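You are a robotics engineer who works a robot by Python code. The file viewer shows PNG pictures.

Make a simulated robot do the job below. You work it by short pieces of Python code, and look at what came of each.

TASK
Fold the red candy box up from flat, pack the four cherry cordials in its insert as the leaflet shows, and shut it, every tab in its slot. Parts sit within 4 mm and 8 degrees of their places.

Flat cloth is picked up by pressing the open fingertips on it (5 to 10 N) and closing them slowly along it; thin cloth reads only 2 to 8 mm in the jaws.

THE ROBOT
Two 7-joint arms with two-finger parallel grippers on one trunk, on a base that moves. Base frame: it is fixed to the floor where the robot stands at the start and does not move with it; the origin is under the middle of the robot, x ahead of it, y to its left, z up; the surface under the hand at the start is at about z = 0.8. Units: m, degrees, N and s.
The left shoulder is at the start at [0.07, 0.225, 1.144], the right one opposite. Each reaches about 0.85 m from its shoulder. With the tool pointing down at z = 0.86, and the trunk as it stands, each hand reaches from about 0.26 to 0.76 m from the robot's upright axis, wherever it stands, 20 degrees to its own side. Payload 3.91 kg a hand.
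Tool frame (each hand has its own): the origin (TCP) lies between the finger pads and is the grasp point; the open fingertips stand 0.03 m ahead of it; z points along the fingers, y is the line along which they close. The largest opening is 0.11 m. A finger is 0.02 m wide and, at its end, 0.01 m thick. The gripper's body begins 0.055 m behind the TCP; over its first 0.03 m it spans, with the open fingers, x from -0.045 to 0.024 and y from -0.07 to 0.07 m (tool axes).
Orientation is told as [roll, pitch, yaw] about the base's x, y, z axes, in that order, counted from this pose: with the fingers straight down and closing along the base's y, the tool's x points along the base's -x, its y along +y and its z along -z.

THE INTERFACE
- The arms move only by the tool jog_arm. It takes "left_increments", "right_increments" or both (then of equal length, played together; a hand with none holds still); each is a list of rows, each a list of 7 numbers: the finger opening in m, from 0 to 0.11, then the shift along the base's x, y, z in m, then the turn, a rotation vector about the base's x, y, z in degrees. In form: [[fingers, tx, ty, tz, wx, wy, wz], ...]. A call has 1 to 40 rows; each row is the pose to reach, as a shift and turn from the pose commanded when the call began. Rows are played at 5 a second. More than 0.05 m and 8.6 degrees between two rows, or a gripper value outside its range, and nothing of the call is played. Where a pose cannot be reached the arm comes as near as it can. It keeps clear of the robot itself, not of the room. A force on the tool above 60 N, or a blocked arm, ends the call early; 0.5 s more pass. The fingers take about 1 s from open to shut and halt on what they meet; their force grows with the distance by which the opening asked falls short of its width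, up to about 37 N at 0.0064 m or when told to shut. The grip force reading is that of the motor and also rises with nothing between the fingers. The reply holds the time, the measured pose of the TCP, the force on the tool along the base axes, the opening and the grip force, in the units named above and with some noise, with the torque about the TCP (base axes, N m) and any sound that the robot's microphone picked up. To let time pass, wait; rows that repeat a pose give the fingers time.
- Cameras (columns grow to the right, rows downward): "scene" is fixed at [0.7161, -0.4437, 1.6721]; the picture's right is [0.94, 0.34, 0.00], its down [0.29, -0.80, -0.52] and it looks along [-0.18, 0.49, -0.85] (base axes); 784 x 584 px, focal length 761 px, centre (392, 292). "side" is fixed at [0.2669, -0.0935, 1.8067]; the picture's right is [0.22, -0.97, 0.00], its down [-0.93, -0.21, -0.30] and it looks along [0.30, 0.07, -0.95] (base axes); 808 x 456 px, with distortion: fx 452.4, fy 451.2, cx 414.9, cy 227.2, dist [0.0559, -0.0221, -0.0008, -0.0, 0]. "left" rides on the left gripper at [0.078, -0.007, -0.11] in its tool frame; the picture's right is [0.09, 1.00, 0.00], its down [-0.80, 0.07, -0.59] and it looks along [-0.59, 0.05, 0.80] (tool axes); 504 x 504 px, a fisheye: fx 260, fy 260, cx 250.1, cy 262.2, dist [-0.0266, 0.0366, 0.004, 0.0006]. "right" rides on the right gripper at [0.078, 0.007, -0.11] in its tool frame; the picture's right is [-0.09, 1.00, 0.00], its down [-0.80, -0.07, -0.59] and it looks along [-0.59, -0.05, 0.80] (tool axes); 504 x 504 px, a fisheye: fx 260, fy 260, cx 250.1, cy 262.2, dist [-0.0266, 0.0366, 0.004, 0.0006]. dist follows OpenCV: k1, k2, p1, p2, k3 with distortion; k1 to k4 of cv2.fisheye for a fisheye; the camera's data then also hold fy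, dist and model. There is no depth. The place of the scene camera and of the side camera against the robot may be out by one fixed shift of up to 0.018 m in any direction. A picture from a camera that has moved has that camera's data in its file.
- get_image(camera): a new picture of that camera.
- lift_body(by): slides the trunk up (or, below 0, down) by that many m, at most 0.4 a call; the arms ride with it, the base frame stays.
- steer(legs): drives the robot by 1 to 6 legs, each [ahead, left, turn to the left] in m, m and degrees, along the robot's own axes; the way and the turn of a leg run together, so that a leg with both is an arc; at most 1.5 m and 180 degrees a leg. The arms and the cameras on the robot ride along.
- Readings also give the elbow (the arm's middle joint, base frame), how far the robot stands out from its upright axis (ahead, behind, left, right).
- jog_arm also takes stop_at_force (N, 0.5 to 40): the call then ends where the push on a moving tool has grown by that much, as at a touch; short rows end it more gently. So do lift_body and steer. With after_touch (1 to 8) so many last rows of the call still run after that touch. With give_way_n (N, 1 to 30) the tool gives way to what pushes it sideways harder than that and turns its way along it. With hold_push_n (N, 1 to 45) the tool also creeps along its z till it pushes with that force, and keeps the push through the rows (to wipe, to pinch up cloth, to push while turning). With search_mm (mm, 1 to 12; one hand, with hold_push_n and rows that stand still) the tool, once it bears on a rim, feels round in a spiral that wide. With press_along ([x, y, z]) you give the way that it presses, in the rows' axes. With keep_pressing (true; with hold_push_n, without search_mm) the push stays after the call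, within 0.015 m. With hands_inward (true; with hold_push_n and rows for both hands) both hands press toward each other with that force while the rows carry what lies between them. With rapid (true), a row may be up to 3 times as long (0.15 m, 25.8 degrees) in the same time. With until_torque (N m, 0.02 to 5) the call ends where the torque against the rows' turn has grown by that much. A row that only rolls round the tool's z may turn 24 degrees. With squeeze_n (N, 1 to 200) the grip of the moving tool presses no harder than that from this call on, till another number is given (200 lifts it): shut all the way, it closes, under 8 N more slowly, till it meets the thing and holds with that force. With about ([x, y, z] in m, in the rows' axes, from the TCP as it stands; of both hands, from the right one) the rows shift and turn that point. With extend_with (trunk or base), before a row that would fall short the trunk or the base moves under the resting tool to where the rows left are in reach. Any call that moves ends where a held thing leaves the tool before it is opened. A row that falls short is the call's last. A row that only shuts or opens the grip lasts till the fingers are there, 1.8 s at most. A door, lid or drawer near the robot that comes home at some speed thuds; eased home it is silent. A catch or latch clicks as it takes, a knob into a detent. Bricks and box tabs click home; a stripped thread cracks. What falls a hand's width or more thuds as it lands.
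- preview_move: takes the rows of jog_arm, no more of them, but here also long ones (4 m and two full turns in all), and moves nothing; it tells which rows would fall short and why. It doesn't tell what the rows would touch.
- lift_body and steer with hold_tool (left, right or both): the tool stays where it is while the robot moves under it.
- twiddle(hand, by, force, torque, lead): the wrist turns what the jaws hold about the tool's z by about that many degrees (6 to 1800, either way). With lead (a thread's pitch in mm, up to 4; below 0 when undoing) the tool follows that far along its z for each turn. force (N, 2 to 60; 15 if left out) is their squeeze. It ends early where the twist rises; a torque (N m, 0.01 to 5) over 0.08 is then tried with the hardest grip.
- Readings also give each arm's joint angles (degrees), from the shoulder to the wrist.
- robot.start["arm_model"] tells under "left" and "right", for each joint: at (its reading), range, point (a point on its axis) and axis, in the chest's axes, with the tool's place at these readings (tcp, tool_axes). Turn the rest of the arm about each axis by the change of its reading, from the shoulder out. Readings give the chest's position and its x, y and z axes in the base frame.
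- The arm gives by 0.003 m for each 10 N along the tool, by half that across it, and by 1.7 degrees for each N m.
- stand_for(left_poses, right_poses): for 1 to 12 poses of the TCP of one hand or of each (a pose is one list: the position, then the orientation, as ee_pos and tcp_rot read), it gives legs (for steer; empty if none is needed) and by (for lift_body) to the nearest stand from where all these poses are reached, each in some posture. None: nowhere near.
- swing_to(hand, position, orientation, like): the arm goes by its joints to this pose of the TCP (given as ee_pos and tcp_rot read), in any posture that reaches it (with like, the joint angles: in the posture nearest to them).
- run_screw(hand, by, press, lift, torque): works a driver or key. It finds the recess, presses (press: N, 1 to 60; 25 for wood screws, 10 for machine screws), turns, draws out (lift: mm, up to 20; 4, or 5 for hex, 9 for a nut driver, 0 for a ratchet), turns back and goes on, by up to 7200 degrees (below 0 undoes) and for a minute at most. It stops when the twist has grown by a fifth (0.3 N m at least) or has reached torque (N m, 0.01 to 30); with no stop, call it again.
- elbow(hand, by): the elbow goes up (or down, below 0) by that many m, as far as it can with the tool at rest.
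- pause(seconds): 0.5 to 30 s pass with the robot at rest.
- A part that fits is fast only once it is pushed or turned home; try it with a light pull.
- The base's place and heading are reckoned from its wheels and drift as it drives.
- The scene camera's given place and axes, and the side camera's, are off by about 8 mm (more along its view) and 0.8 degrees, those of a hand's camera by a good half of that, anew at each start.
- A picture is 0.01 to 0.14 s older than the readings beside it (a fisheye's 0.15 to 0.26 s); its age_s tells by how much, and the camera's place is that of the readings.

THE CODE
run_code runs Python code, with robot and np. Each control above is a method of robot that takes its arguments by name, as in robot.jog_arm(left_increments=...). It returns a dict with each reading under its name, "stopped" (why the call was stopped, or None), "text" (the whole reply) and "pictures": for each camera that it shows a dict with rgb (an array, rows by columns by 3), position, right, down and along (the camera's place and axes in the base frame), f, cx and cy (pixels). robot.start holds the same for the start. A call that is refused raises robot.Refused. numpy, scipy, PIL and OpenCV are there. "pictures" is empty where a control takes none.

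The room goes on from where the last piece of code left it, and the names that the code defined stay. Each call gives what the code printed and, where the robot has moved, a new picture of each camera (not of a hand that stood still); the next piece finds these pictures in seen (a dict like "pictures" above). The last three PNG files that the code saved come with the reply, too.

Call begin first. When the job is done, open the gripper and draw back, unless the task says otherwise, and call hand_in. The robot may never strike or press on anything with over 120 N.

Request:
begin()

```text
The code runs in /workdir/runs/start0.
t: 0.0
left_ee_pos: [0.5041, 0.0874, 1.1344]
left_tcp_rot: [0.1, 0.0, 0.0]
left_ft_force: [-0.3, 0.5, -0.5]
left_torque: [0.02, 0.0, -0.01]
left_grip_width: 0.11
left_grasp_force: 0.1
left_joint angles: [142.7, 11.3, -123.5, 79.9, -83.7, 53.3, 145.6]
left_elbow: [0.2595, 0.2694, 1.3735]
right_ee_pos: [0.4344, -0.2708, 1.1398]
right_tcp_rot: [0.0, 0.0, 0.0]
right_ft_force: [0.3, -1.5, -0.6]
right_torque: [0.01, 0.0, -0.01]
right_grip_width: 0.1101
right_grasp_force: 0.2
right_joint angles: [-15.2, 145.4, 35.3, 102.9, -82.3, 52.8, 132.6]
right_elbow: [0.1502, -0.3859, 1.3864]
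trunk travel left (down, up): [-0.639, 0.301]
robot x, y, heading: [0.0018, -0.0042, -0.1]
stands out: [0.556, 0.265, 0.344, 0.467]
chest position: [0.0049, -0.001, 1.1439]
chest axes: [[1.0, 0.0, -0.0038], [0.0, 1.0, 0.0009], [0.0038, -0.0009, 1.0]]
at 0 s; pictures: scene, right, left, side
```

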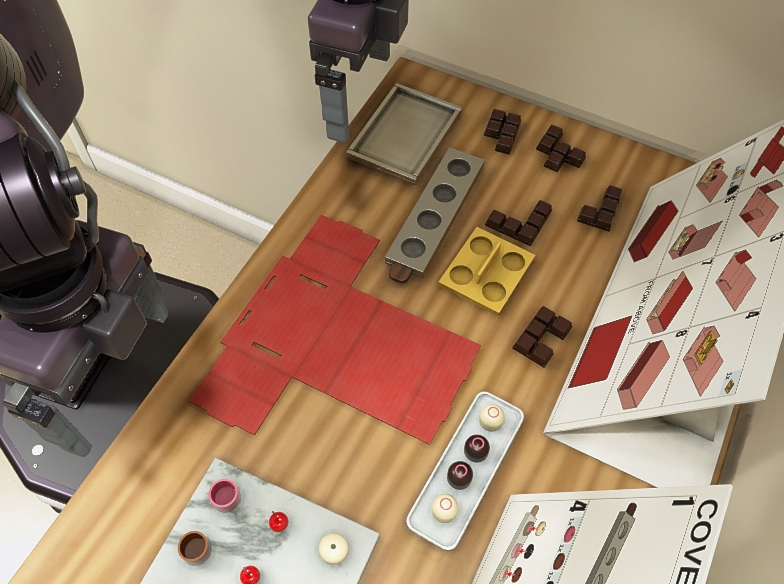

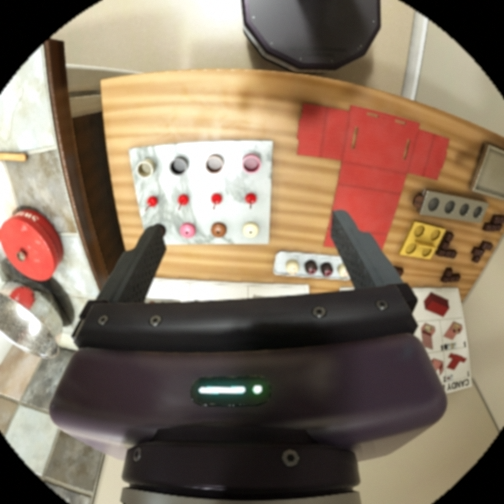

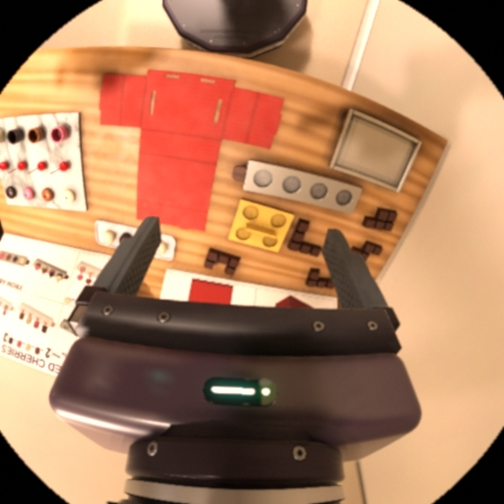

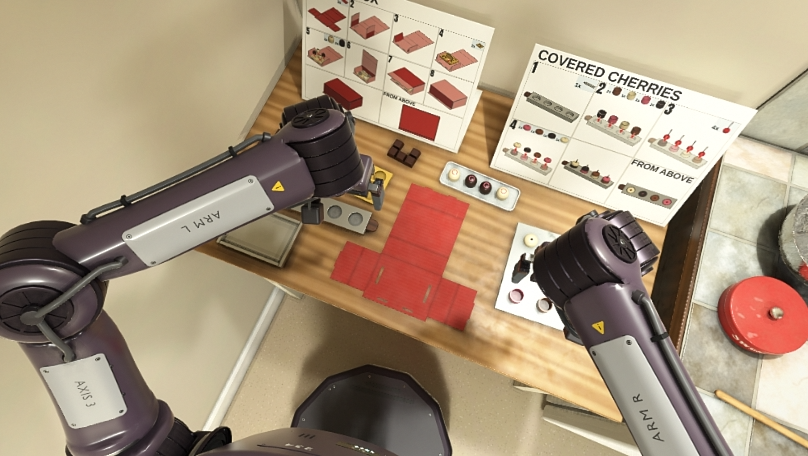

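```python
import cv2, numpy as np
from PIL import Image
print(robot.start.keys())
for k,v in robot.start['pictures'].items():
    print(k,{a:(b if a!='rgb' else b.shape) for a,b in v.items()})
print(robot.start['arm_model'])
def crop(p,box,s,name):
    im=Image.fromarray(p['rgb'] if isinstance(p,dict) else p).crop(box)
    im=im.resize((int(im.width*s),int(im.height*s)),Image.LANCZOS); im.save(name)
P=robot.start['pictures']
crop(P['side'],(290,0,510,160),5,'a.png')
im=Image.fromarray(P['scene']['rgb']).crop((530,110,784,450)).rotate(90,expand=True); im.resize((im.width*4,im.height*4),Image.LANCZOS).save('b.png')
crop(P['scene'],(180,190,560,560),3,'c.png')
```

```text
dict_keys(['stopped', 'text', 't', 'left_ee_pos', 'left_tcp_rot', 'left_ft_force', 'left_torque', 'left_grip_width', 'left_grasp_force', 'left_joint angles', 'left_elbow', 'right_ee_pos', 'right_tcp_rot', 'right_ft_force', 'right_torque', 'right_grip_width', 'right_grasp_force', 'right_joint angles', 'right_elbow', 'trunk travel left (down, up)', 'robot x, y, heading', 'stands out', 'chest position', 'chest axes', 'pictures', 'arm_model'])
scene {'position': array([ 0.7161, -0.4437,  1.6721]), 'right': array([0.9417, 0.3365, 0.    ]), 'down': array([ 0.2873, -0.8039, -0.5209]), 'along': array([-0.1753,  0.4905, -0.8536]), 'f': 761.0, 'cx': 392.0, 'cy': 292.0, 'age_s': 0.102, 'rgb': (584, 784, 3)}
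right {'position': array([ 0.356 , -0.2649,  1.2509]), 'right': array([0.0889, 0.9961, 0.0021]), 'down': array([ 0.8003, -0.0728,  0.5952]), 'along': array([ 0.593 , -0.0513, -0.8036]), 'f': 260.0, 'cx': 250.1, 'cy': 262.2, 'fy': 260.0, 'dist': array([-0.0266,  0.0366,  0.004 ,  0.0006]), 'model': 'fisheye', 'age_s': 0.193, 'rgb': (504, 504, 3)}
left {'position': array([0.4266, 0.0818, 1.2464]), 'right': array([-8.84e-02,  9.96e-01,  1.00e-04]), 'down': array([0.8016, 0.0711, 0.5936]), 'along': array([ 0.5912,  0.0525, -0.8047]), 'f': 260.0, 'cx': 250.1, 'cy': 262.2, 'fy': 260.0, 'dist': array([-0.0266,  0.0366,  0.004 ,  0.0006]), 'model': 'fisheye', 'age_s': 0.202, 'rgb': (504, 504, 3)}
side {'position': array([ 0.2669, -0.0935,  1.8067]), 'right': array([ 0.222, -0.975,  0.   ]), 'down': array([-0.9288, -0.2115, -0.3042]), 'along': array([ 0.2966,  0.0675, -0.9526]), 'f': 452.4, 'cx': 414.9, 'cy': 227.2, 'fy': 451.2, 'dist': array([ 0.0559, -0.0221, -0.0008, -0.    ,  0.    ]), 'model': 'radial', 'age_s': 0.121, 'rgb': (456, 808, 3)}
{'left': {'at': [142.67, 11.34, -123.46, 79.87, -83.72, 53.31, 145.59], 'range': [[-66.0, 170.0], [-23.0, 147.0], [-147.0, 147.0], [2.0, 144.0], [-84.0, 84.0], [-115.0, 115.0], [-172.0, 172.0]], 'point': [[0.0657, 0.156, 0.0003], [0.0657, 0.226, 0.0003], [0.1189, 0.2437, 0.0706], [0.2539, 0.2688, 0.2308], [0.4445, 0.0559, 0.2296], [0.4944, 0.0899, 0.1851], [0.4948, 0.0898, 0.1301]], 'axis': [[0.0, -1.0, 0.0009], [-0.7975, 0.0005, 0.6033], [-0.5915, -0.1973, -0.7818], [0.5999, 0.5401, -0.5903], [-0.4875, -0.3382, -0.8049], [-0.565, 0.8251, -0.0045], [-0.0067, 0.0008, 1.0]], 'slides': [False, False, False, False, False, False, False], 'tcp': [0.4957, 0.0897, -0.0049], 'tool_axes': [[-1.0, 0.0002, -0.0067], [0.0002, 1.0, -0.0008], [0.0067, -0.0008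, -1.0]]}, 'right': {'at': [-15.21, 145.43, 35.31, 102.94, -82.27, 52.76, 132.55], 'range': [[-66.0, 170.0], [-23.0, 147.0], [-147.0, 147.0], [2.0, 144.0], [-84.0, 84.0], [-115.0, 115.0], [-172.0, 172.0]], 'point': [[0.0657, -0.154, 0.0006], [0.0657, -0.224, 0.0006], [0.0848, -0.275, 0.0723], [0.147, -0.3845, 0.2415], [0.384, -0.2251, 0.2359], [0.4247, -0.2691, 0.1909], [0.4251, -0.2691, 0.1359]], 'axis': [[0.0, -1.0, 0.0009], [-0.9659, 0.0002, 0.2587], [0.213, -0.5668, 0.7959], [-0.4385, 0.6725, 0.5963], [0.4031, -0.4458, 0.7992], [0.737, 0.6758, 0.0052], [0.0074, -0.0003, -1.0]], 'slides': [False, False, False, False, False, False, False], 'tcp': [0.4261, -0.2691, 0.0009], 'tool_axes': [[-1.0, 0.0006, -0.0074], [0.0006, 1.0, -0.0003], [0.0074, -0.0003, -1.0]]}}
at 0 s; pictures: a.png, b.png, c.png
```

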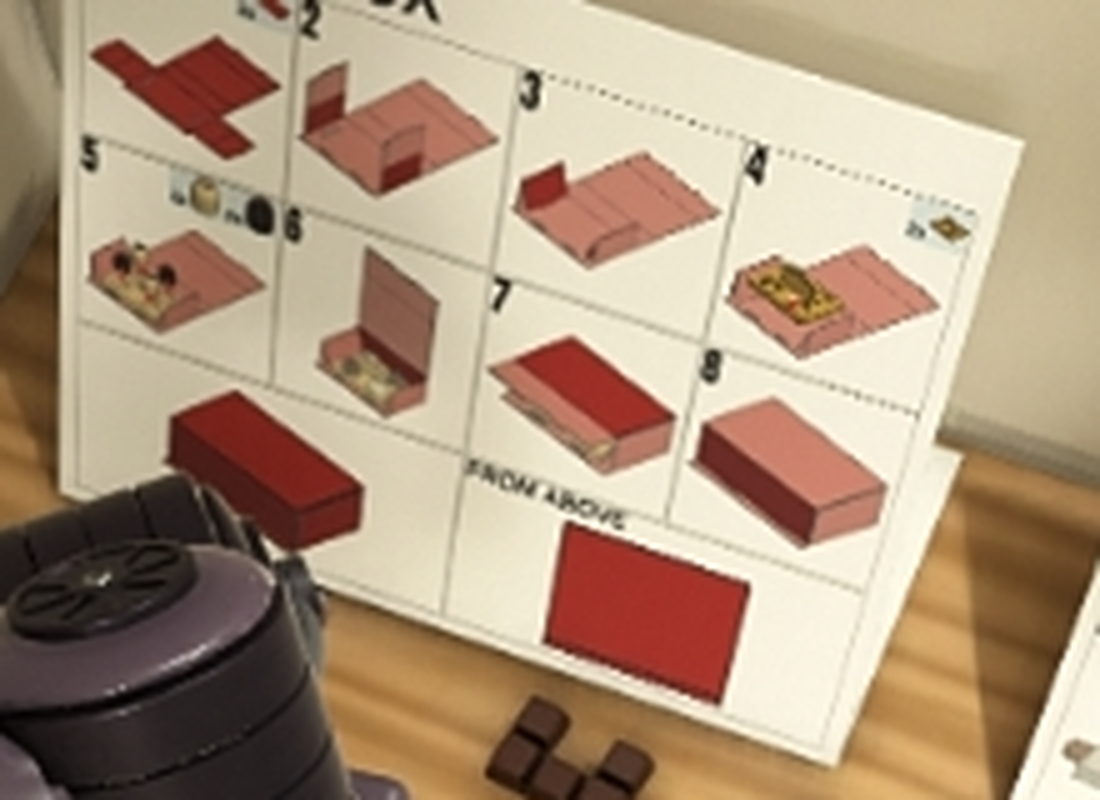

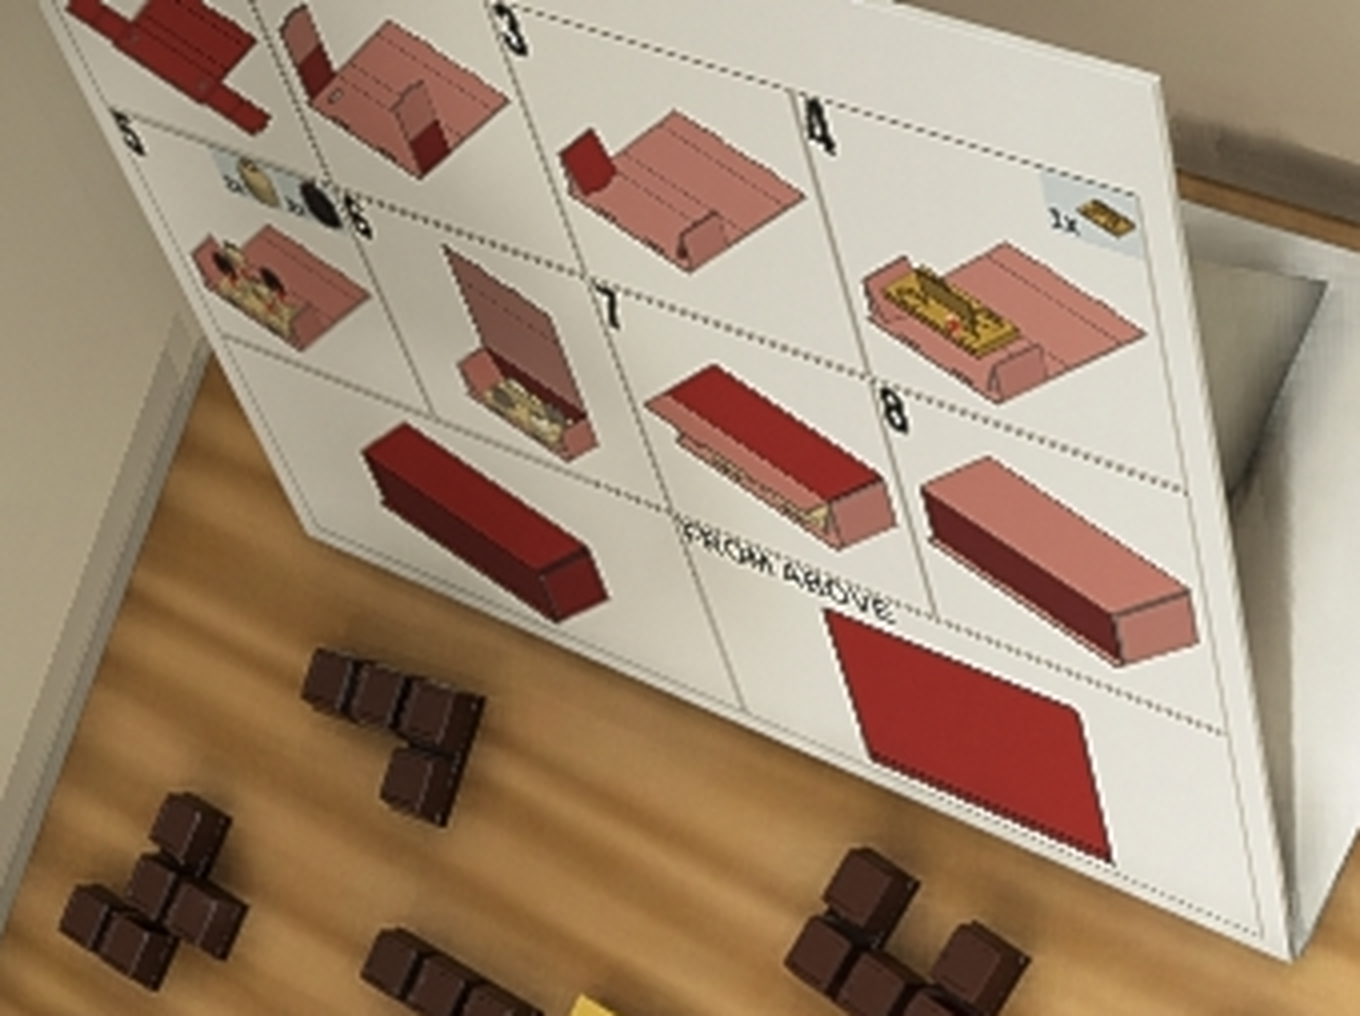

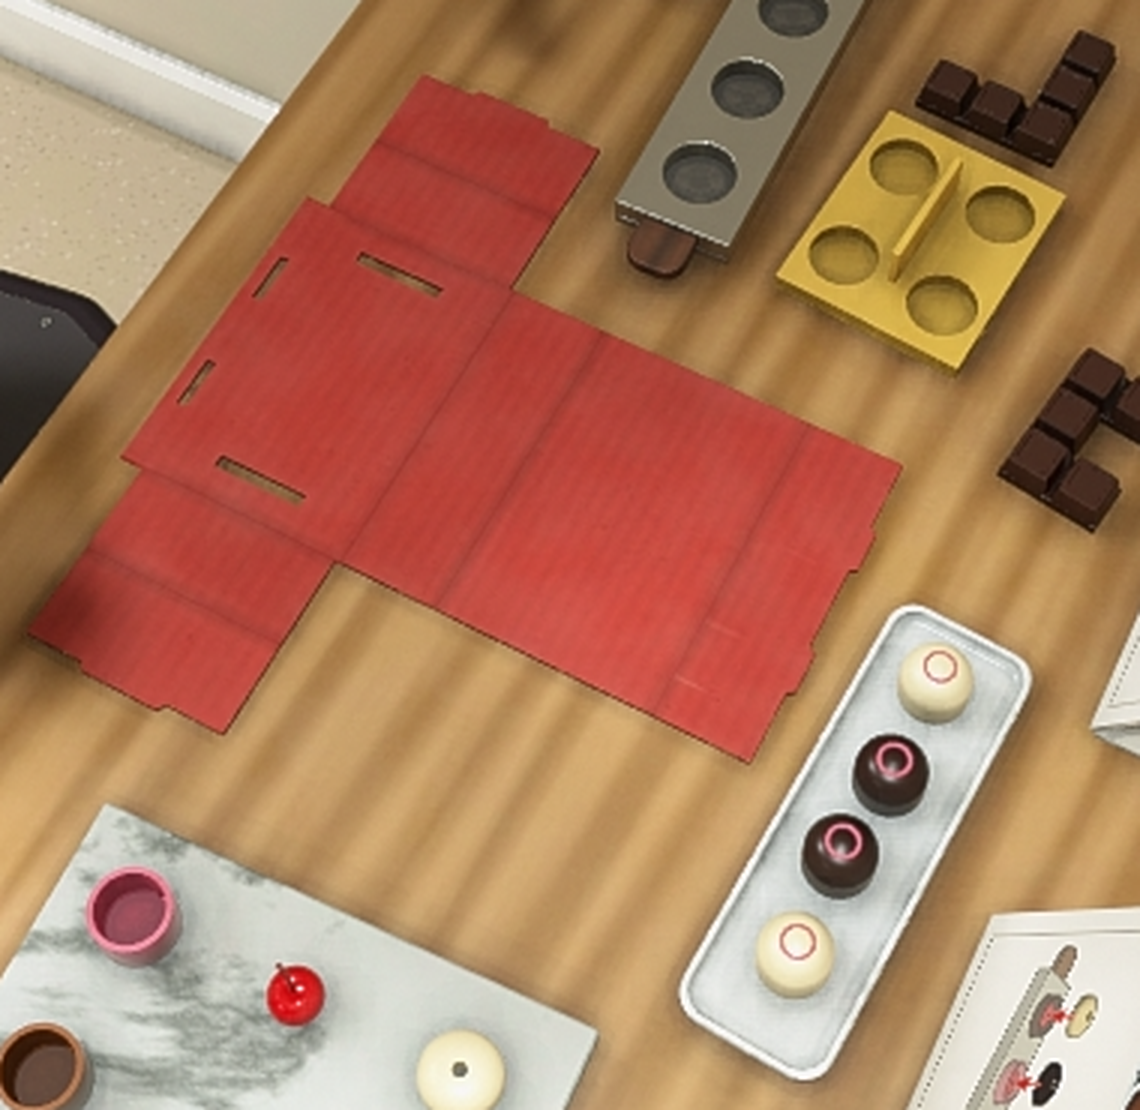

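```python
from scipy.spatial.transform import Rotation as Rot
from scipy.optimize import least_squares
np.set_printoptions(precision=4,suppress=True,linewidth=160)
def camR(p): return np.array([p['right'],p['down'],p['along']]).T
def Kmat(p): return np.array([[p['f'],0,p['cx']],[0,p.get('fy',p['f']),p['cy']],[0,0,1.]])
def ray(p,uv):
    uv=np.atleast_2d(np.array(uv,float))
    m=p.get('model')
    if m=='fisheye':
        x=(uv[:,0]-p['cx'])/p['f']; y=(uv[:,1]-p['cy'])/p['fy']; rd=np.hypot(x,y)+1e-12
        k=p['dist']; th=rd.copy()
        for i in range(20):
            f=th*(1+k[0]*th**2+k[1]*th**4+k[2]*th**6+k[3]*th**8)-rd
            df=1+3*k[0]*th**2+5*k[1]*th**4+7*k[2]*th**6+9*k[3]*th**8
            th-=f/df
        d=np.c_[x/rd*np.sin(th),y/rd*np.sin(th),np.cos(th)]
    elif m=='radial':
        n=cv2.undistortPoints(uv.reshape(-1,1,2),Kmat(p),np.array(p['dist'])).reshape(-1,2); d=np.c_[n,np.ones(len(n))]
    else:
        d=np.c_[(uv[:,0]-p['cx'])/p['f'],(uv[:,1]-p['cy'])/p['f'],np.ones(len(uv))]
    d=d@camR(p).T
    return d/np.linalg.norm(d,axis=1)[:,None]
def proj(p,X):
    X=np.atleast_2d(np.array(X,float)); c=(X-p['position'])@camR(p)
    m=p.get('model')
    if m=='fisheye':
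        r=np.hypot(c[:,0],c[:,1])+1e-12; th=np.arctan2(r,c[:,2]); k=p['dist']
        rd=th*(1+k[0]*th**2+k[1]*th**4+k[2]*th**6+k[3]*th**8)
        return np.c_[p['cx']+p['f']*rd*c[:,0]/r,p['cy']+p['fy']*rd*c[:,1]/r]
    x=c[:,0]/c[:,2]; y=c[:,1]/c[:,2]
    if m=='radial':
        k1,k2,p1,p2,k3=p['dist']; r2=x*x+y*y; s=1+k1*r2+k2*r2**2+k3*r2**3
        x,y=x*s+2*p1*x*y+p2*(r2+2*x*x),y*s+p1*(r2+2*y*y)+2*p2*x*y
    return np.c_[p['cx']+p['f']*x,p['cy']+p.get('fy',p['f'])*y]
def onz(p,uv,z):
    d=ray(p,uv); t=(z-p['position'][2])/d[:,2]; return p['position']+d*t[:,None]
def ortho(p,x0,x1,y0,y1,z,res=0.0005,name=None,grid=0.02):
    # top view: up=+x, left=+y
    xs=np.arange(x1,x0,-res); ys=np.arange(y1,y0,-res)
    Y,X=np.meshgrid(ys,xs)
    uv=proj(p,np.c_[X.ravel(),Y.ravel(),np.full(X.size,z)]).astype(np.float32)
    im=cv2.remap(p['rgb'],uv[:,0].reshape(X.shape),uv[:,1].reshape(X.shape),cv2.INTER_CUBIC)
    out=im.copy()
    if grid:
        for x in np.arange(np.ceil(x0/grid)*grid,x1,grid):
            r=int(round((x1-x)/res)); cv2.line(out,(0,r),(12,r),(0,0,255),1); cv2.putText(out,'%.2f'%x,(14,r+4),0,0.4,(0,0,255),1)
            for y in np.arange(np.ceil(y0/grid)*grid,y1,grid):
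                c=int(round((y1-y)/res)); cv2.circle(out,(c,r),1,(0,255,255),-1)
        for y in np.arange(np.ceil(y0/grid)*grid,y1,grid):
            c=int(round((y1-y)/res)); cv2.line(out,(c,0),(c,12),(0,0,255),1); cv2.putText(out,'%.2f'%y,(c-16,24),0,0.35,(0,0,255),1)
    if name: Image.fromarray(out).save(name)
    return im
ortho(P['scene'],0.3,0.85,-0.3,0.3,0.8,0.0005,'a.png')
ortho(P['left'],0.3,0.85,-0.3,0.3,0.8,0.0005,'b.png')
ortho(P['side'],0.3,0.85,-0.3,0.3,0.8,0.0005,'c.png')
```

```text
at 0 s; pictures: a.png, b.png, c.png
```

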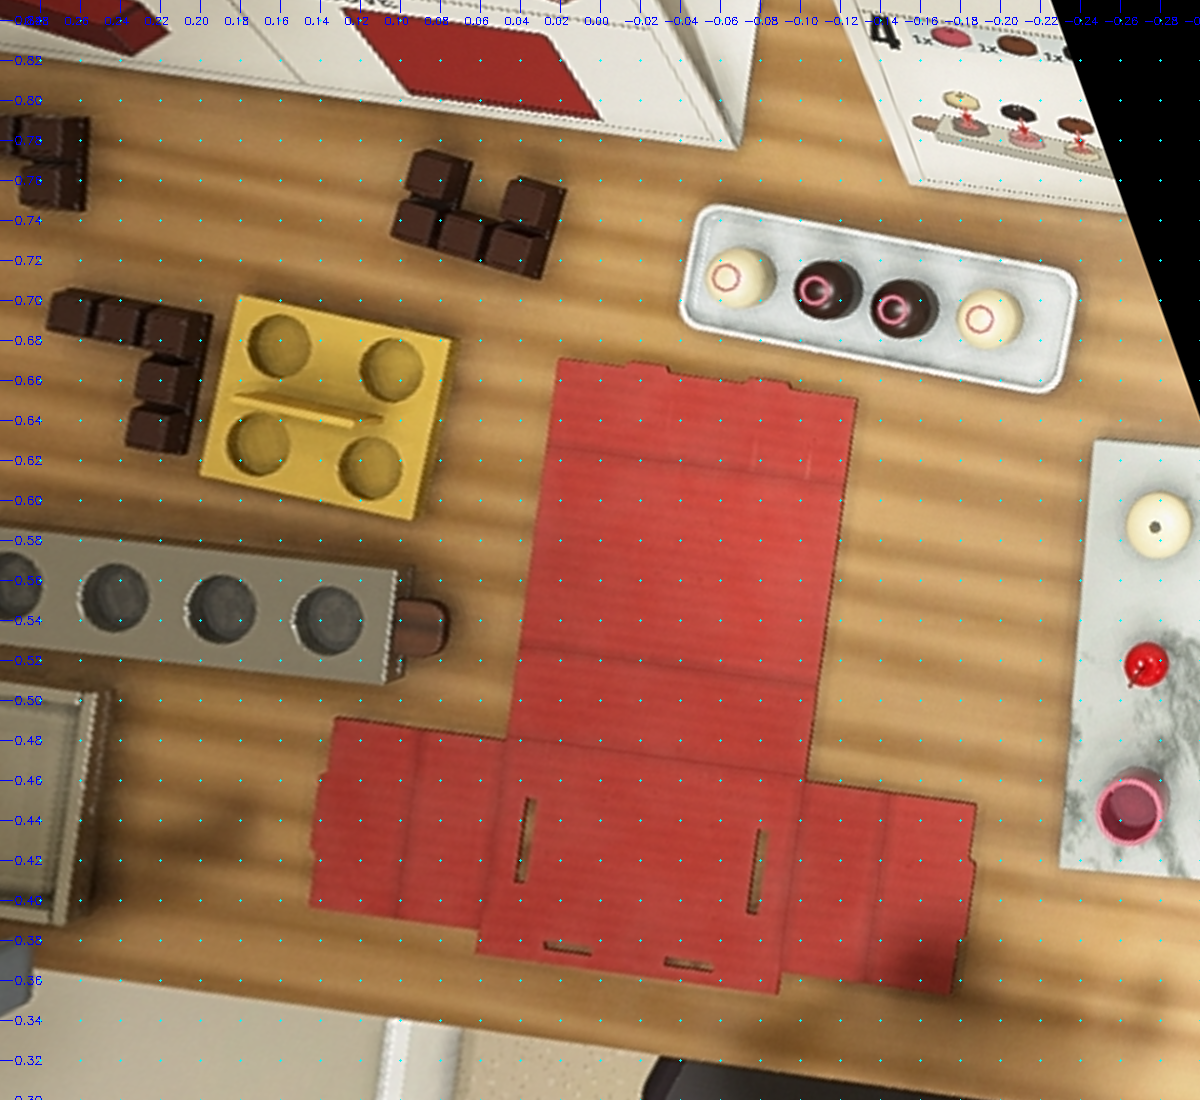

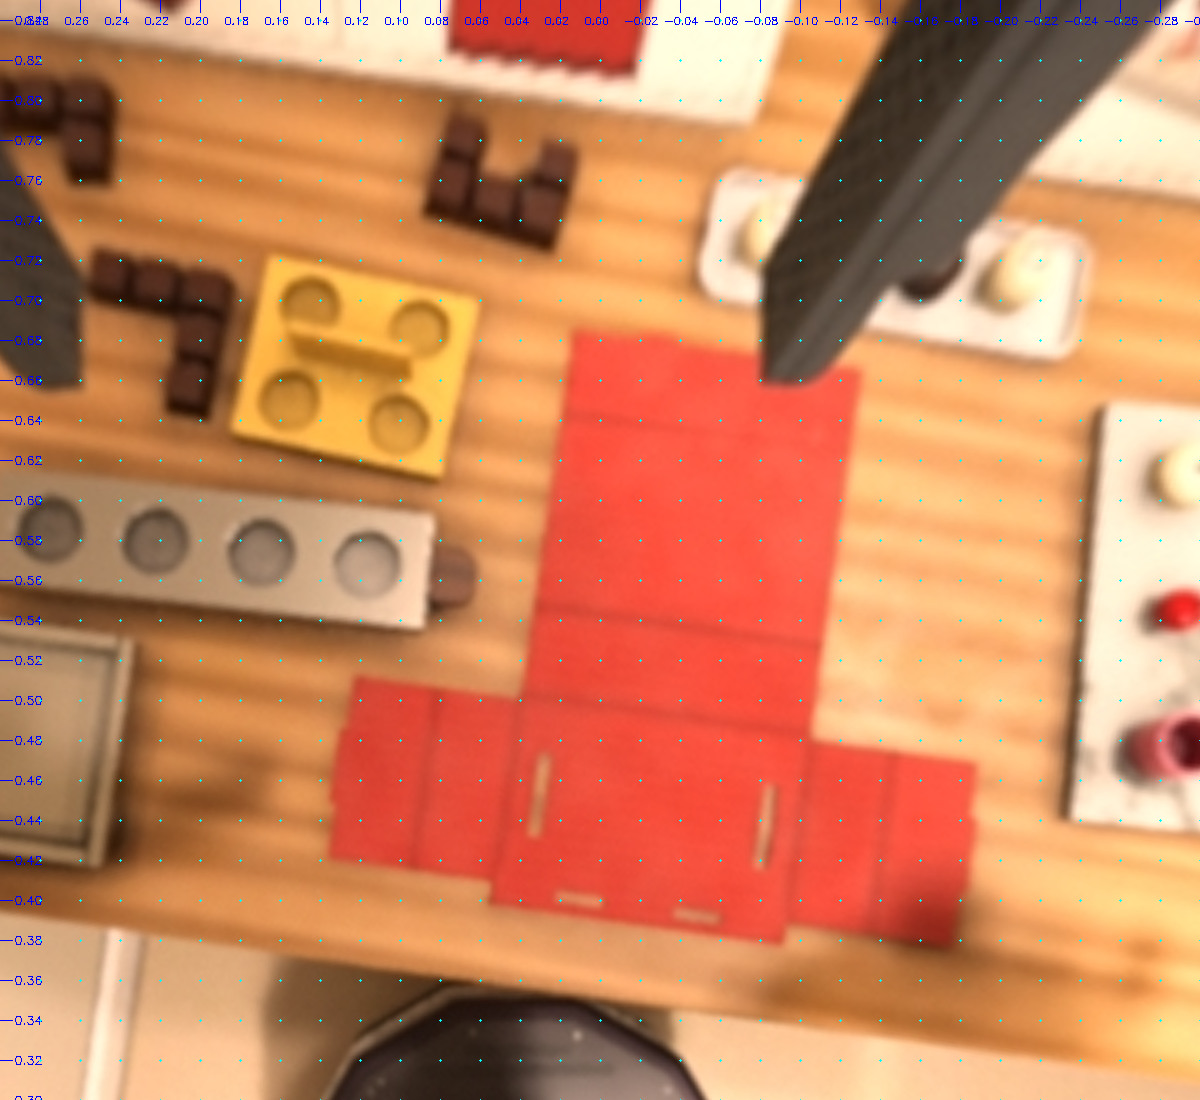

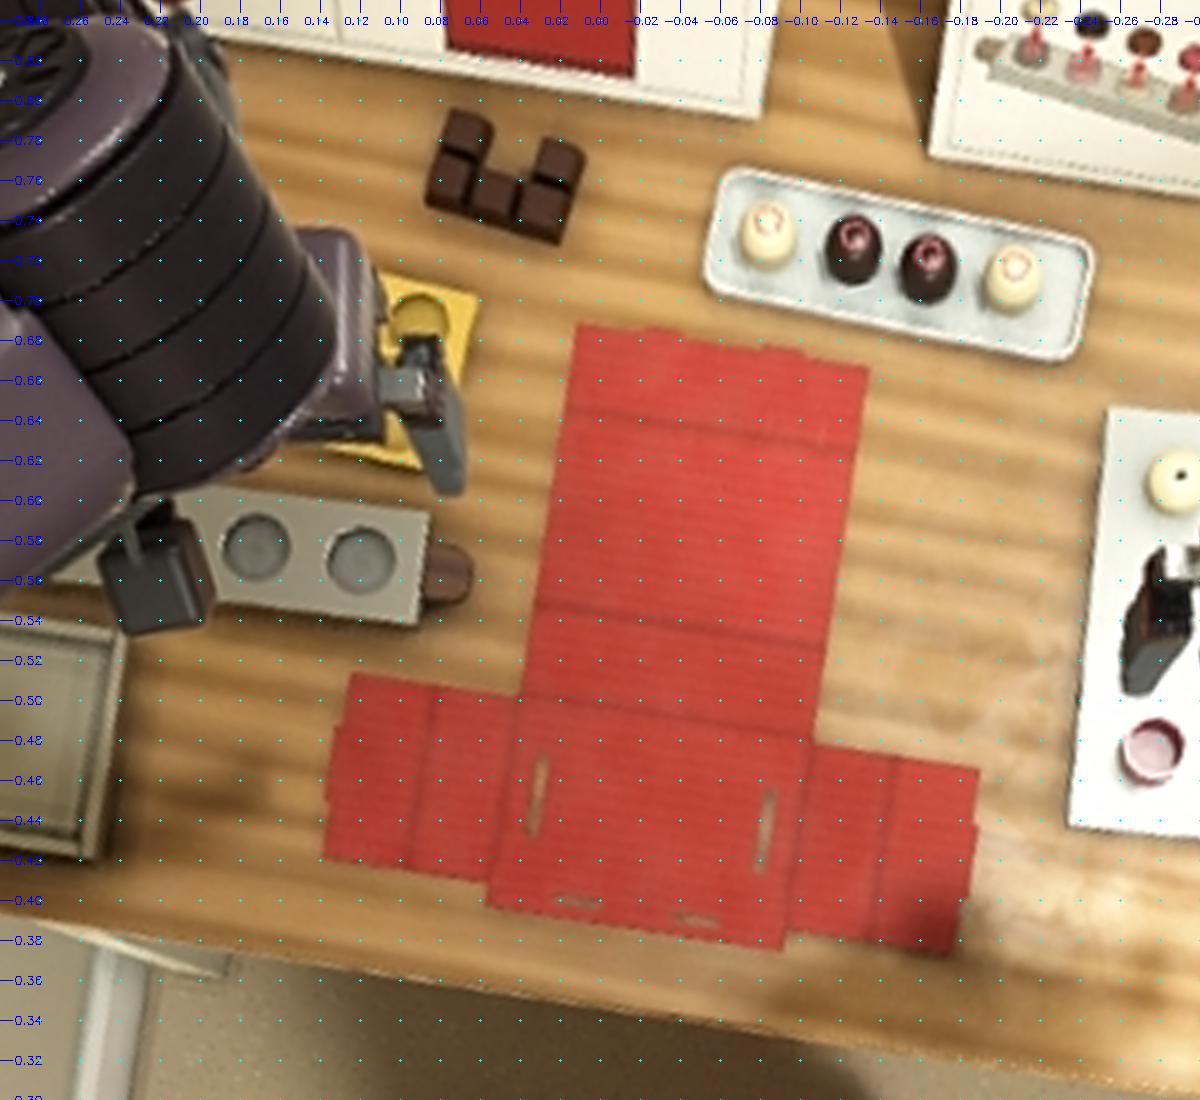

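```python
def tri(obs):
    A=np.zeros((3,3)); b=np.zeros(3)
    for p,uv in obs:
        d=ray(p,uv)[0]; M=np.eye(3)-np.outer(d,d); A+=M; b+=M@p['position']
    X=np.linalg.solve(A,b)
    return X,[np.round(proj(p,X)[0]-uv,1) for p,uv in obs]
print(tri([(P['scene'],(545,433)),(P['side'],(457.5,153))]))
print(tri([(P['scene'],(765,399.5)),(P['side'],(494.5,28))]))
print(tri([(P['scene'],(649,187)),(P['side'],(302,99))]))
R0=np.diag([-1.,1,-1])
def rpy2R(r): return Rot.from_euler('xyz',r,degrees=True).as_matrix()@R0
def R2rpy(R): return Rot.from_matrix(R@R0.T).as_euler('xyz',degrees=True)
last=robot.start
def st(r,pr=True):
    global last
    last=r
    if pr:
        for h in('left','right'):
            print(h[0].upper(),np.round(r[h+'_ee_pos'],4),np.round(r[h+'_tcp_rot'],1),'F',np.round(r[h+'_ft_force'],1),'T',np.round(r[h+'_torque'],2),'w',r[h+'_grip_width'],'g',r[h+'_grasp_force'],'q',np.round(r[h+'_joint angles']).astype(int))
        ex=[l for l in r['text'].split('\n') if not any(l.startswith(k) for k in ('left_','right_','t:','trunk','robot x','stands out','chest'))]
        print('t',r['t'],'stopped',r['stopped'],ex)
    return r
def pose(h): return np.array(last[h+'_ee_pos']),rpy2R(last[h+'_tcp_rot'])
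r=st(robot.pause(seconds=0.5)); print(r['text'])
```

```text
(array([ 0.7753, -0.0817,  0.8306]), [array([-0.4,  0.2]), array([-0.1, -0.2])])
(array([ 0.9222, -0.1011,  1.0831]), [array([-2. ,  1.2]), array([-0.3, -0.9])])
(array([0.826 , 0.3157, 0.8427]), [array([ 0.4, -0.4]), array([0.2, 0.3])])
L [0.5042 0.0873 1.1343] [0.1 0.1 0. ] F [-0.5  0.6 -0.2] T [0.01 0.01 0.  ] w 0.11 g 0.0 q [ 143   11 -124   80  -84   53  145]
R [ 0.4345 -0.2712  1.14  ] [0.  0.1 0. ] F [-0.5  0.2 -0.6] T [ 0.02 -0.01  0.  ] w 0.1101 g 0.1 q [-15 146  35 103 -82  53 132]
t 0.5 stopped None []
t: 0.5
left_ee_pos: [0.5042, 0.0873, 1.1343]
left_tcp_rot: [0.1, 0.1, 0.0]
left_ft_force: [-0.5, 0.6, -0.2]
left_mean force: [-0.42, 0.27, 0.27]
left_torque: [0.01, 0.01, 0.0]
left_grip_width: 0.11
left_grasp_force: 0.0
left_joint angles: [142.7, 11.2, -123.5, 79.7, -83.8, 53.4, 145.4]
left_elbow: [0.2563, 0.2688, 1.3742]
right_ee_pos: [0.4345, -0.2712, 1.14]
right_tcp_rot: [0.0, 0.1, 0.0]
right_ft_force: [-0.5, 0.2, -0.6]
right_mean force: [0.02, -0.05, -0.16]
right_torque: [0.02, -0.01, 0.0]
right_grip_width: 0.1101
right_grasp_force: 0.1
right_joint angles: [-15.2, 145.5, 35.2, 102.8, -82.3, 52.9, 132.4]
right_elbow: [0.1502, -0.3859, 1.3864]
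trunk travel left (down, up): [-0.639, 0.301]
robot x, y, heading: [0.0018, -0.0042, -0.1]
stands out: [0.556, 0.265, 0.343, 0.467]
chest position: [0.005, -0.001, 1.1439]
chest axes: [[1.0, 0.0, -0.0039], [0.0, 1.0, 0.0009], [0.0039, -0.0009, 1.0]]
at 1 s; pictures: scene, side
```

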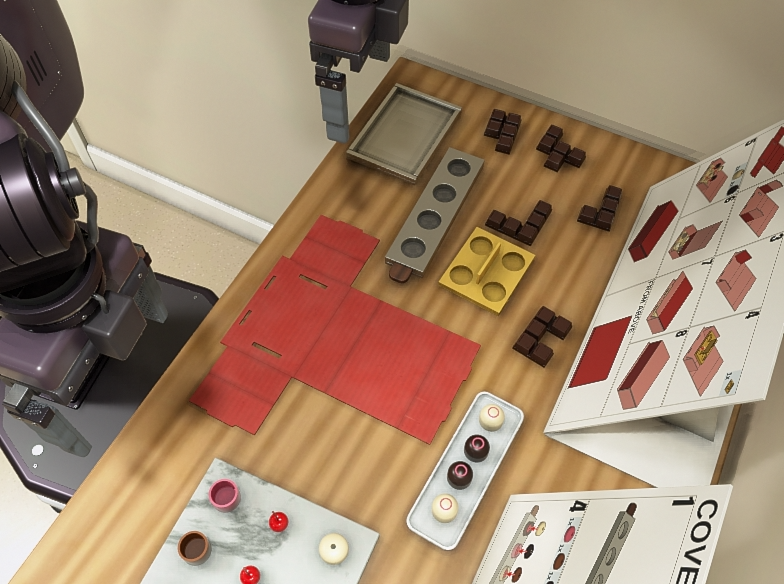

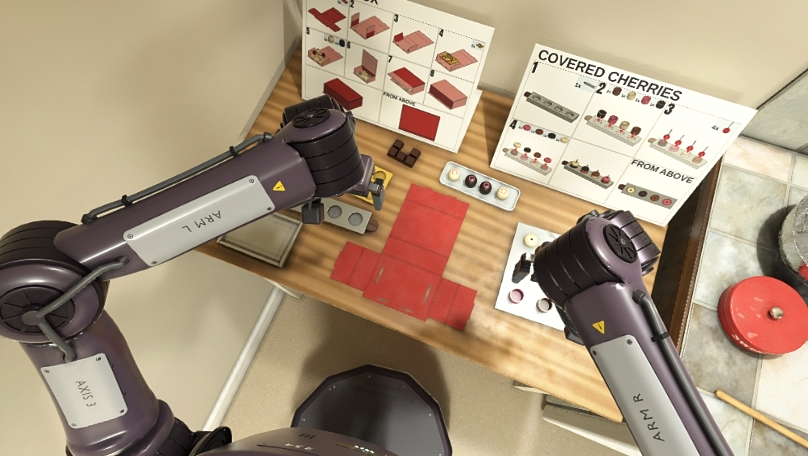

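```python
cmd={}; grip={'left':0.11,'right':0.11}
def sync(h=None):
    for k in ([h] if h else ['left','right']): cmd[k]=pose(k)
sync()
def asR(o):
    o=np.array(o,float); return o if o.shape==(3,3) else rpy2R(o)
def mkrows(paths,v=0.03,w=6.,hold=0):
    # paths: {hand:[(pos,ori,grip),...]} equal length; returns absolute poses per row
    out={h:[] for h in paths}; cur={h:(cmd[h][0].copy(),cmd[h][1].copy(),grip[h]) for h in paths}
    n=len(next(iter(paths.values())))
    for i in range(n):
        tg={}; N=1
        for h in paths:
            p,o,g=paths[h][i]; p0,Rr0,g0=cur[h]
            p=p0 if p is None else np.array(p,float); R=Rr0 if o is None else asR(o); g=g0 if g is None else g
            rv=Rot.from_matrix(R@Rr0.T).as_rotvec(); tg[h]=(p,R,g,rv)
            N=max(N,int(np.ceil(np.linalg.norm(p-p0)/v-1e-6)),int(np.ceil(np.degrees(np.linalg.norm(rv))/w-1e-6)))
        for h in paths:
            p,R,g,rv=tg[h]; p0,Rr0,g0=cur[h]
            for k in range(1,N+1):
                s=k/N; out[h].append((p0+(p-p0)*s,Rot.from_rotvec(rv*s).as_matrix()@Rr0,g0+(g-g0)*s))
            cur[h]=(p,R,g)
    for h in paths: out[h]+= [out[h][-1]]*hold
    return out
def rel(h,rows):
    p0,Rr0=cmd[h]
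    return [[float(g)]+[float(a) for a in (p-p0)]+[float(a) for a in np.degrees(Rot.from_matrix(R@Rr0.T).as_rotvec())] for p,R,g in rows]
def go(left=None,right=None,v=0.03,w=6.,hold=0,pr=True,**kw):
    paths={h:x for h,x in(('left',left),('right',right)) if x is not None}
    rows=mkrows(paths,v,w,hold); n=len(next(iter(rows.values())))
    for i in range(0,n,40):
        a={h+'_increments':rel(h,rows[h][i:i+40]) for h in rows}
        r=robot.jog_arm(**a,**kw); st(r,pr and (i+40>=n or bool(r['stopped'])))
        for h in rows:
            p,R,g=rows[h][i:i+40][-1]; grip[h]=g
            if r['stopped']: sync(h)
            else: cmd[h]=(p,R)
        if r['stopped']:
            if not pr: print('STOP',r['stopped'])
            break
    return r
def prev(left=None,right=None,v=0.1,w=15.):
    paths={h:x for h,x in(('left',left),('right',right)) if x is not None}
    rows=mkrows(paths,v,w)
    r=robot.preview_move(**{h+'_increments':rel(h,rows[h]) for h in rows}); print(r['text']); return r
prev(left=[((0.62,0.22,1.12),(0,-20,0),0.11),((0.82,0.24,1.04),(0,-45,0),0.11)])
```

```text
every row is in reach
at 1 s; pictures: scene, side
```

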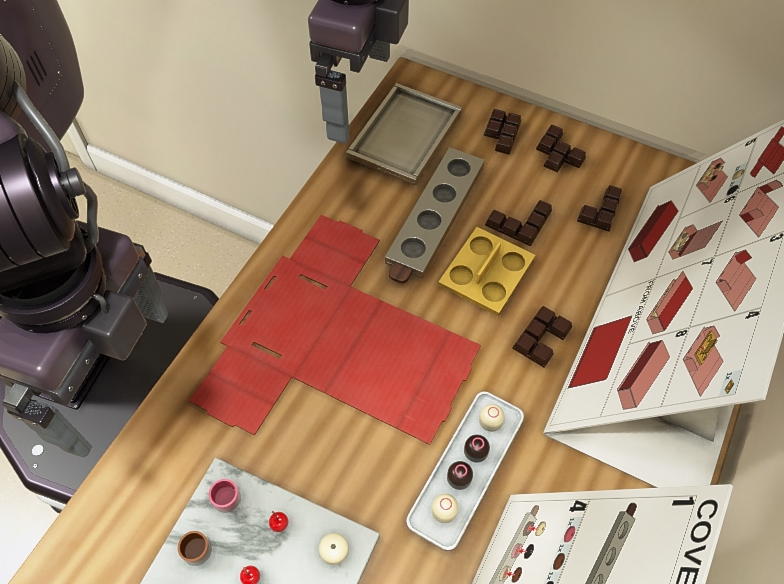

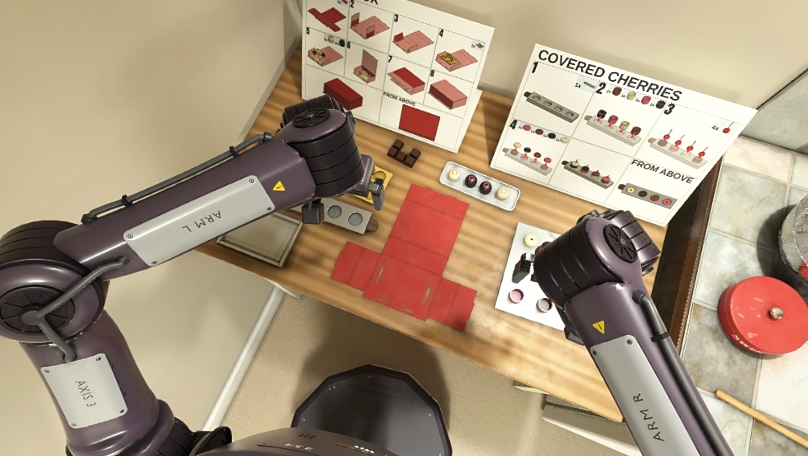

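```python
print(onz(P['scene'],[(403,58),(696,160)],0.81))
r=go(left=[((0.62,0.22,1.12),(0,-20,0),0.11),((0.81,0.22,1.05),(0,-50,0),0.11)],hold=2)
print(r['left_elbow'])
p=robot.get_image(camera='left')['pictures']['left']
crop(p,(60,40,460,320),3.2,'a.png')
```

```text
[[0.4053 0.4795 0.81  ]
 [0.8867 0.4197 0.81  ]]
L [0.8086 0.2203 1.0508] [ -0.1 -50.    0.3] F [ 0.3 -0.1  0.6] T [ 0.01 -0.03  0.01] w 0.11 g 0.1 q [ 113   23 -123   56  -40    0  131]
R [ 0.4345 -0.2705  1.1402] [0.  0.1 0. ] F [0.1 1.3 0.9] T [0.02 0.01 0.  ] w 0.1101 g 0.0 q [-15 145  35 103 -82  53 132]
t 4.7 stopped None ["left joints allow a turn about the tool's z of: [320.0, -230.0]"]
[0.3351, 0.324, 1.2462]
at 5 s; pictures: scene, left, side, a.png
```

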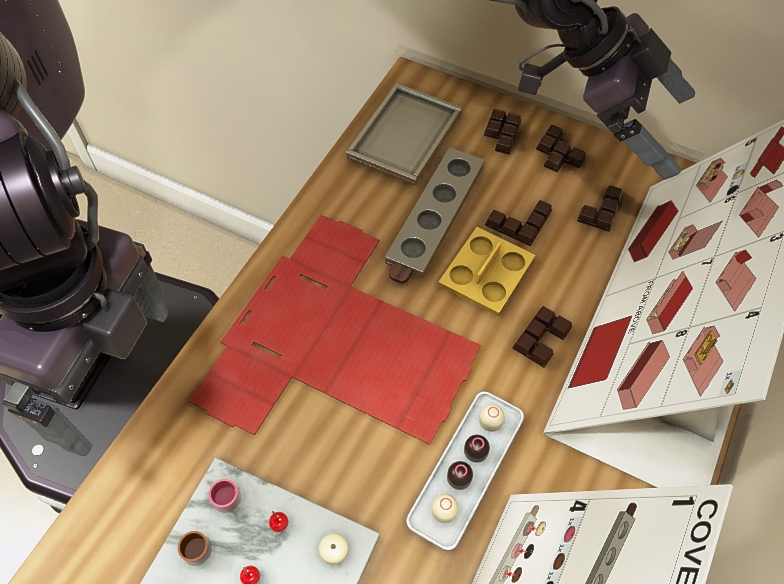

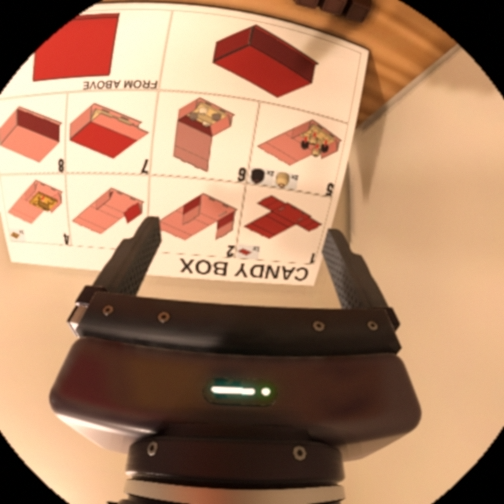

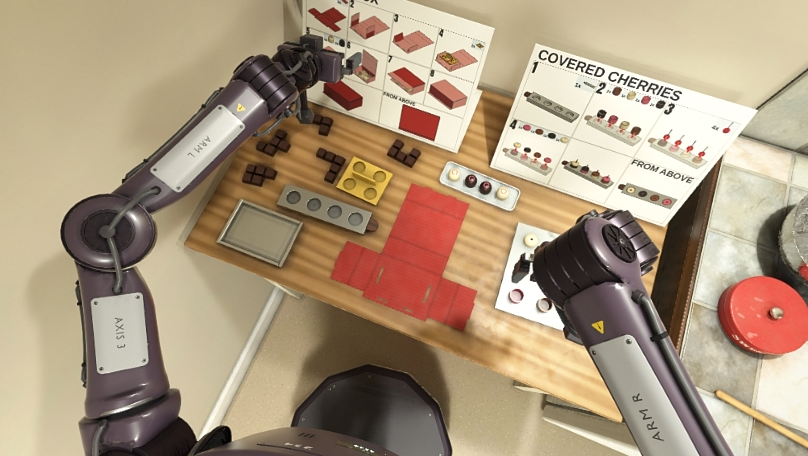

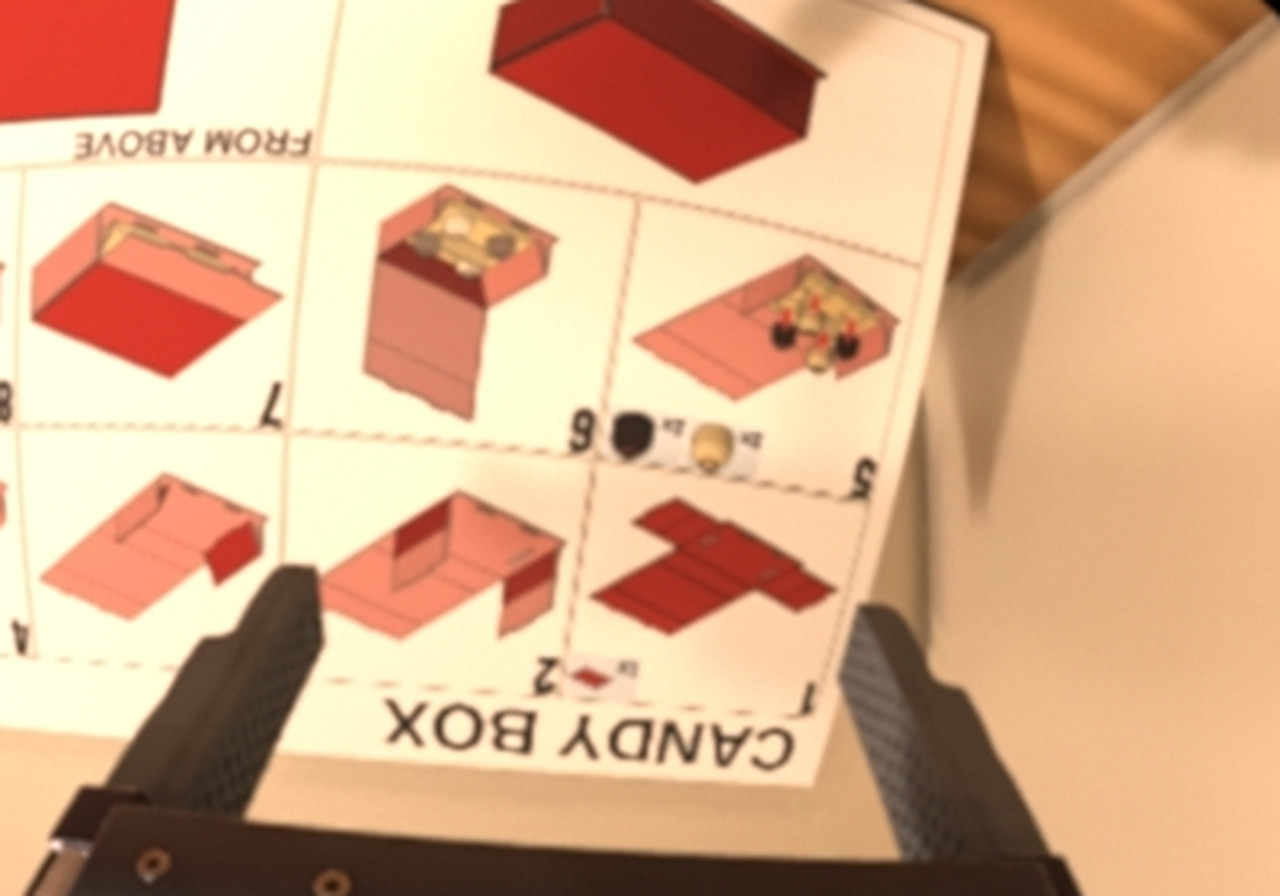

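```python
pl0=p
print(tri([(p,(347,195)),(P['side'],(306,31))]), tri([(p,(260,177)),(P['side'],(343,42))]))
r=go(left=[((0.85,0.21,1.01),(0,-60,-5),0.11)],hold=2,v=0.015)
ims=[robot.get_image(camera='left')['pictures']['left'] for i in range(3)]
p=ims[-1]; pl1=p
avg=np.mean([q['rgb'].astype(float) for q in ims],0).astype(np.uint8)
im=Image.fromarray(avg).crop((130,90,410,290)).rotate(180); im.resize((im.width*5,im.height*5),Image.LANCZOS).save('a.png')
```

```text
(array([0.9213, 0.3139, 0.9668]), [array([-8.2, -1.5]), array([-4.1, -0. ])]) (array([0.924 , 0.2256, 0.9563]), [array([-3.6, -2.1]), array([-1.7, -1.1])])
L [0.8475 0.2112 1.0113] [  0.1 -60.   -5.3] F [-0.3 -0.2 -0.3] T [ 0.01  0.   -0.02] w 0.11 g 0.0 q [ 104   22 -123   50  -23   -4  125]
R [ 0.4345 -0.2708  1.1405] [0.  0.1 0. ] F [-0.5  0.1  0.6] T [ 0.    0.01 -0.01] w 0.1101 g 0.0 q [-15 145  35 103 -82  53 132]
t 6.1 stopped None ["left joints allow a turn about the tool's z of: [310.0, -230.0]"]
at 6 s; pictures: scene, left, side, a.png
```

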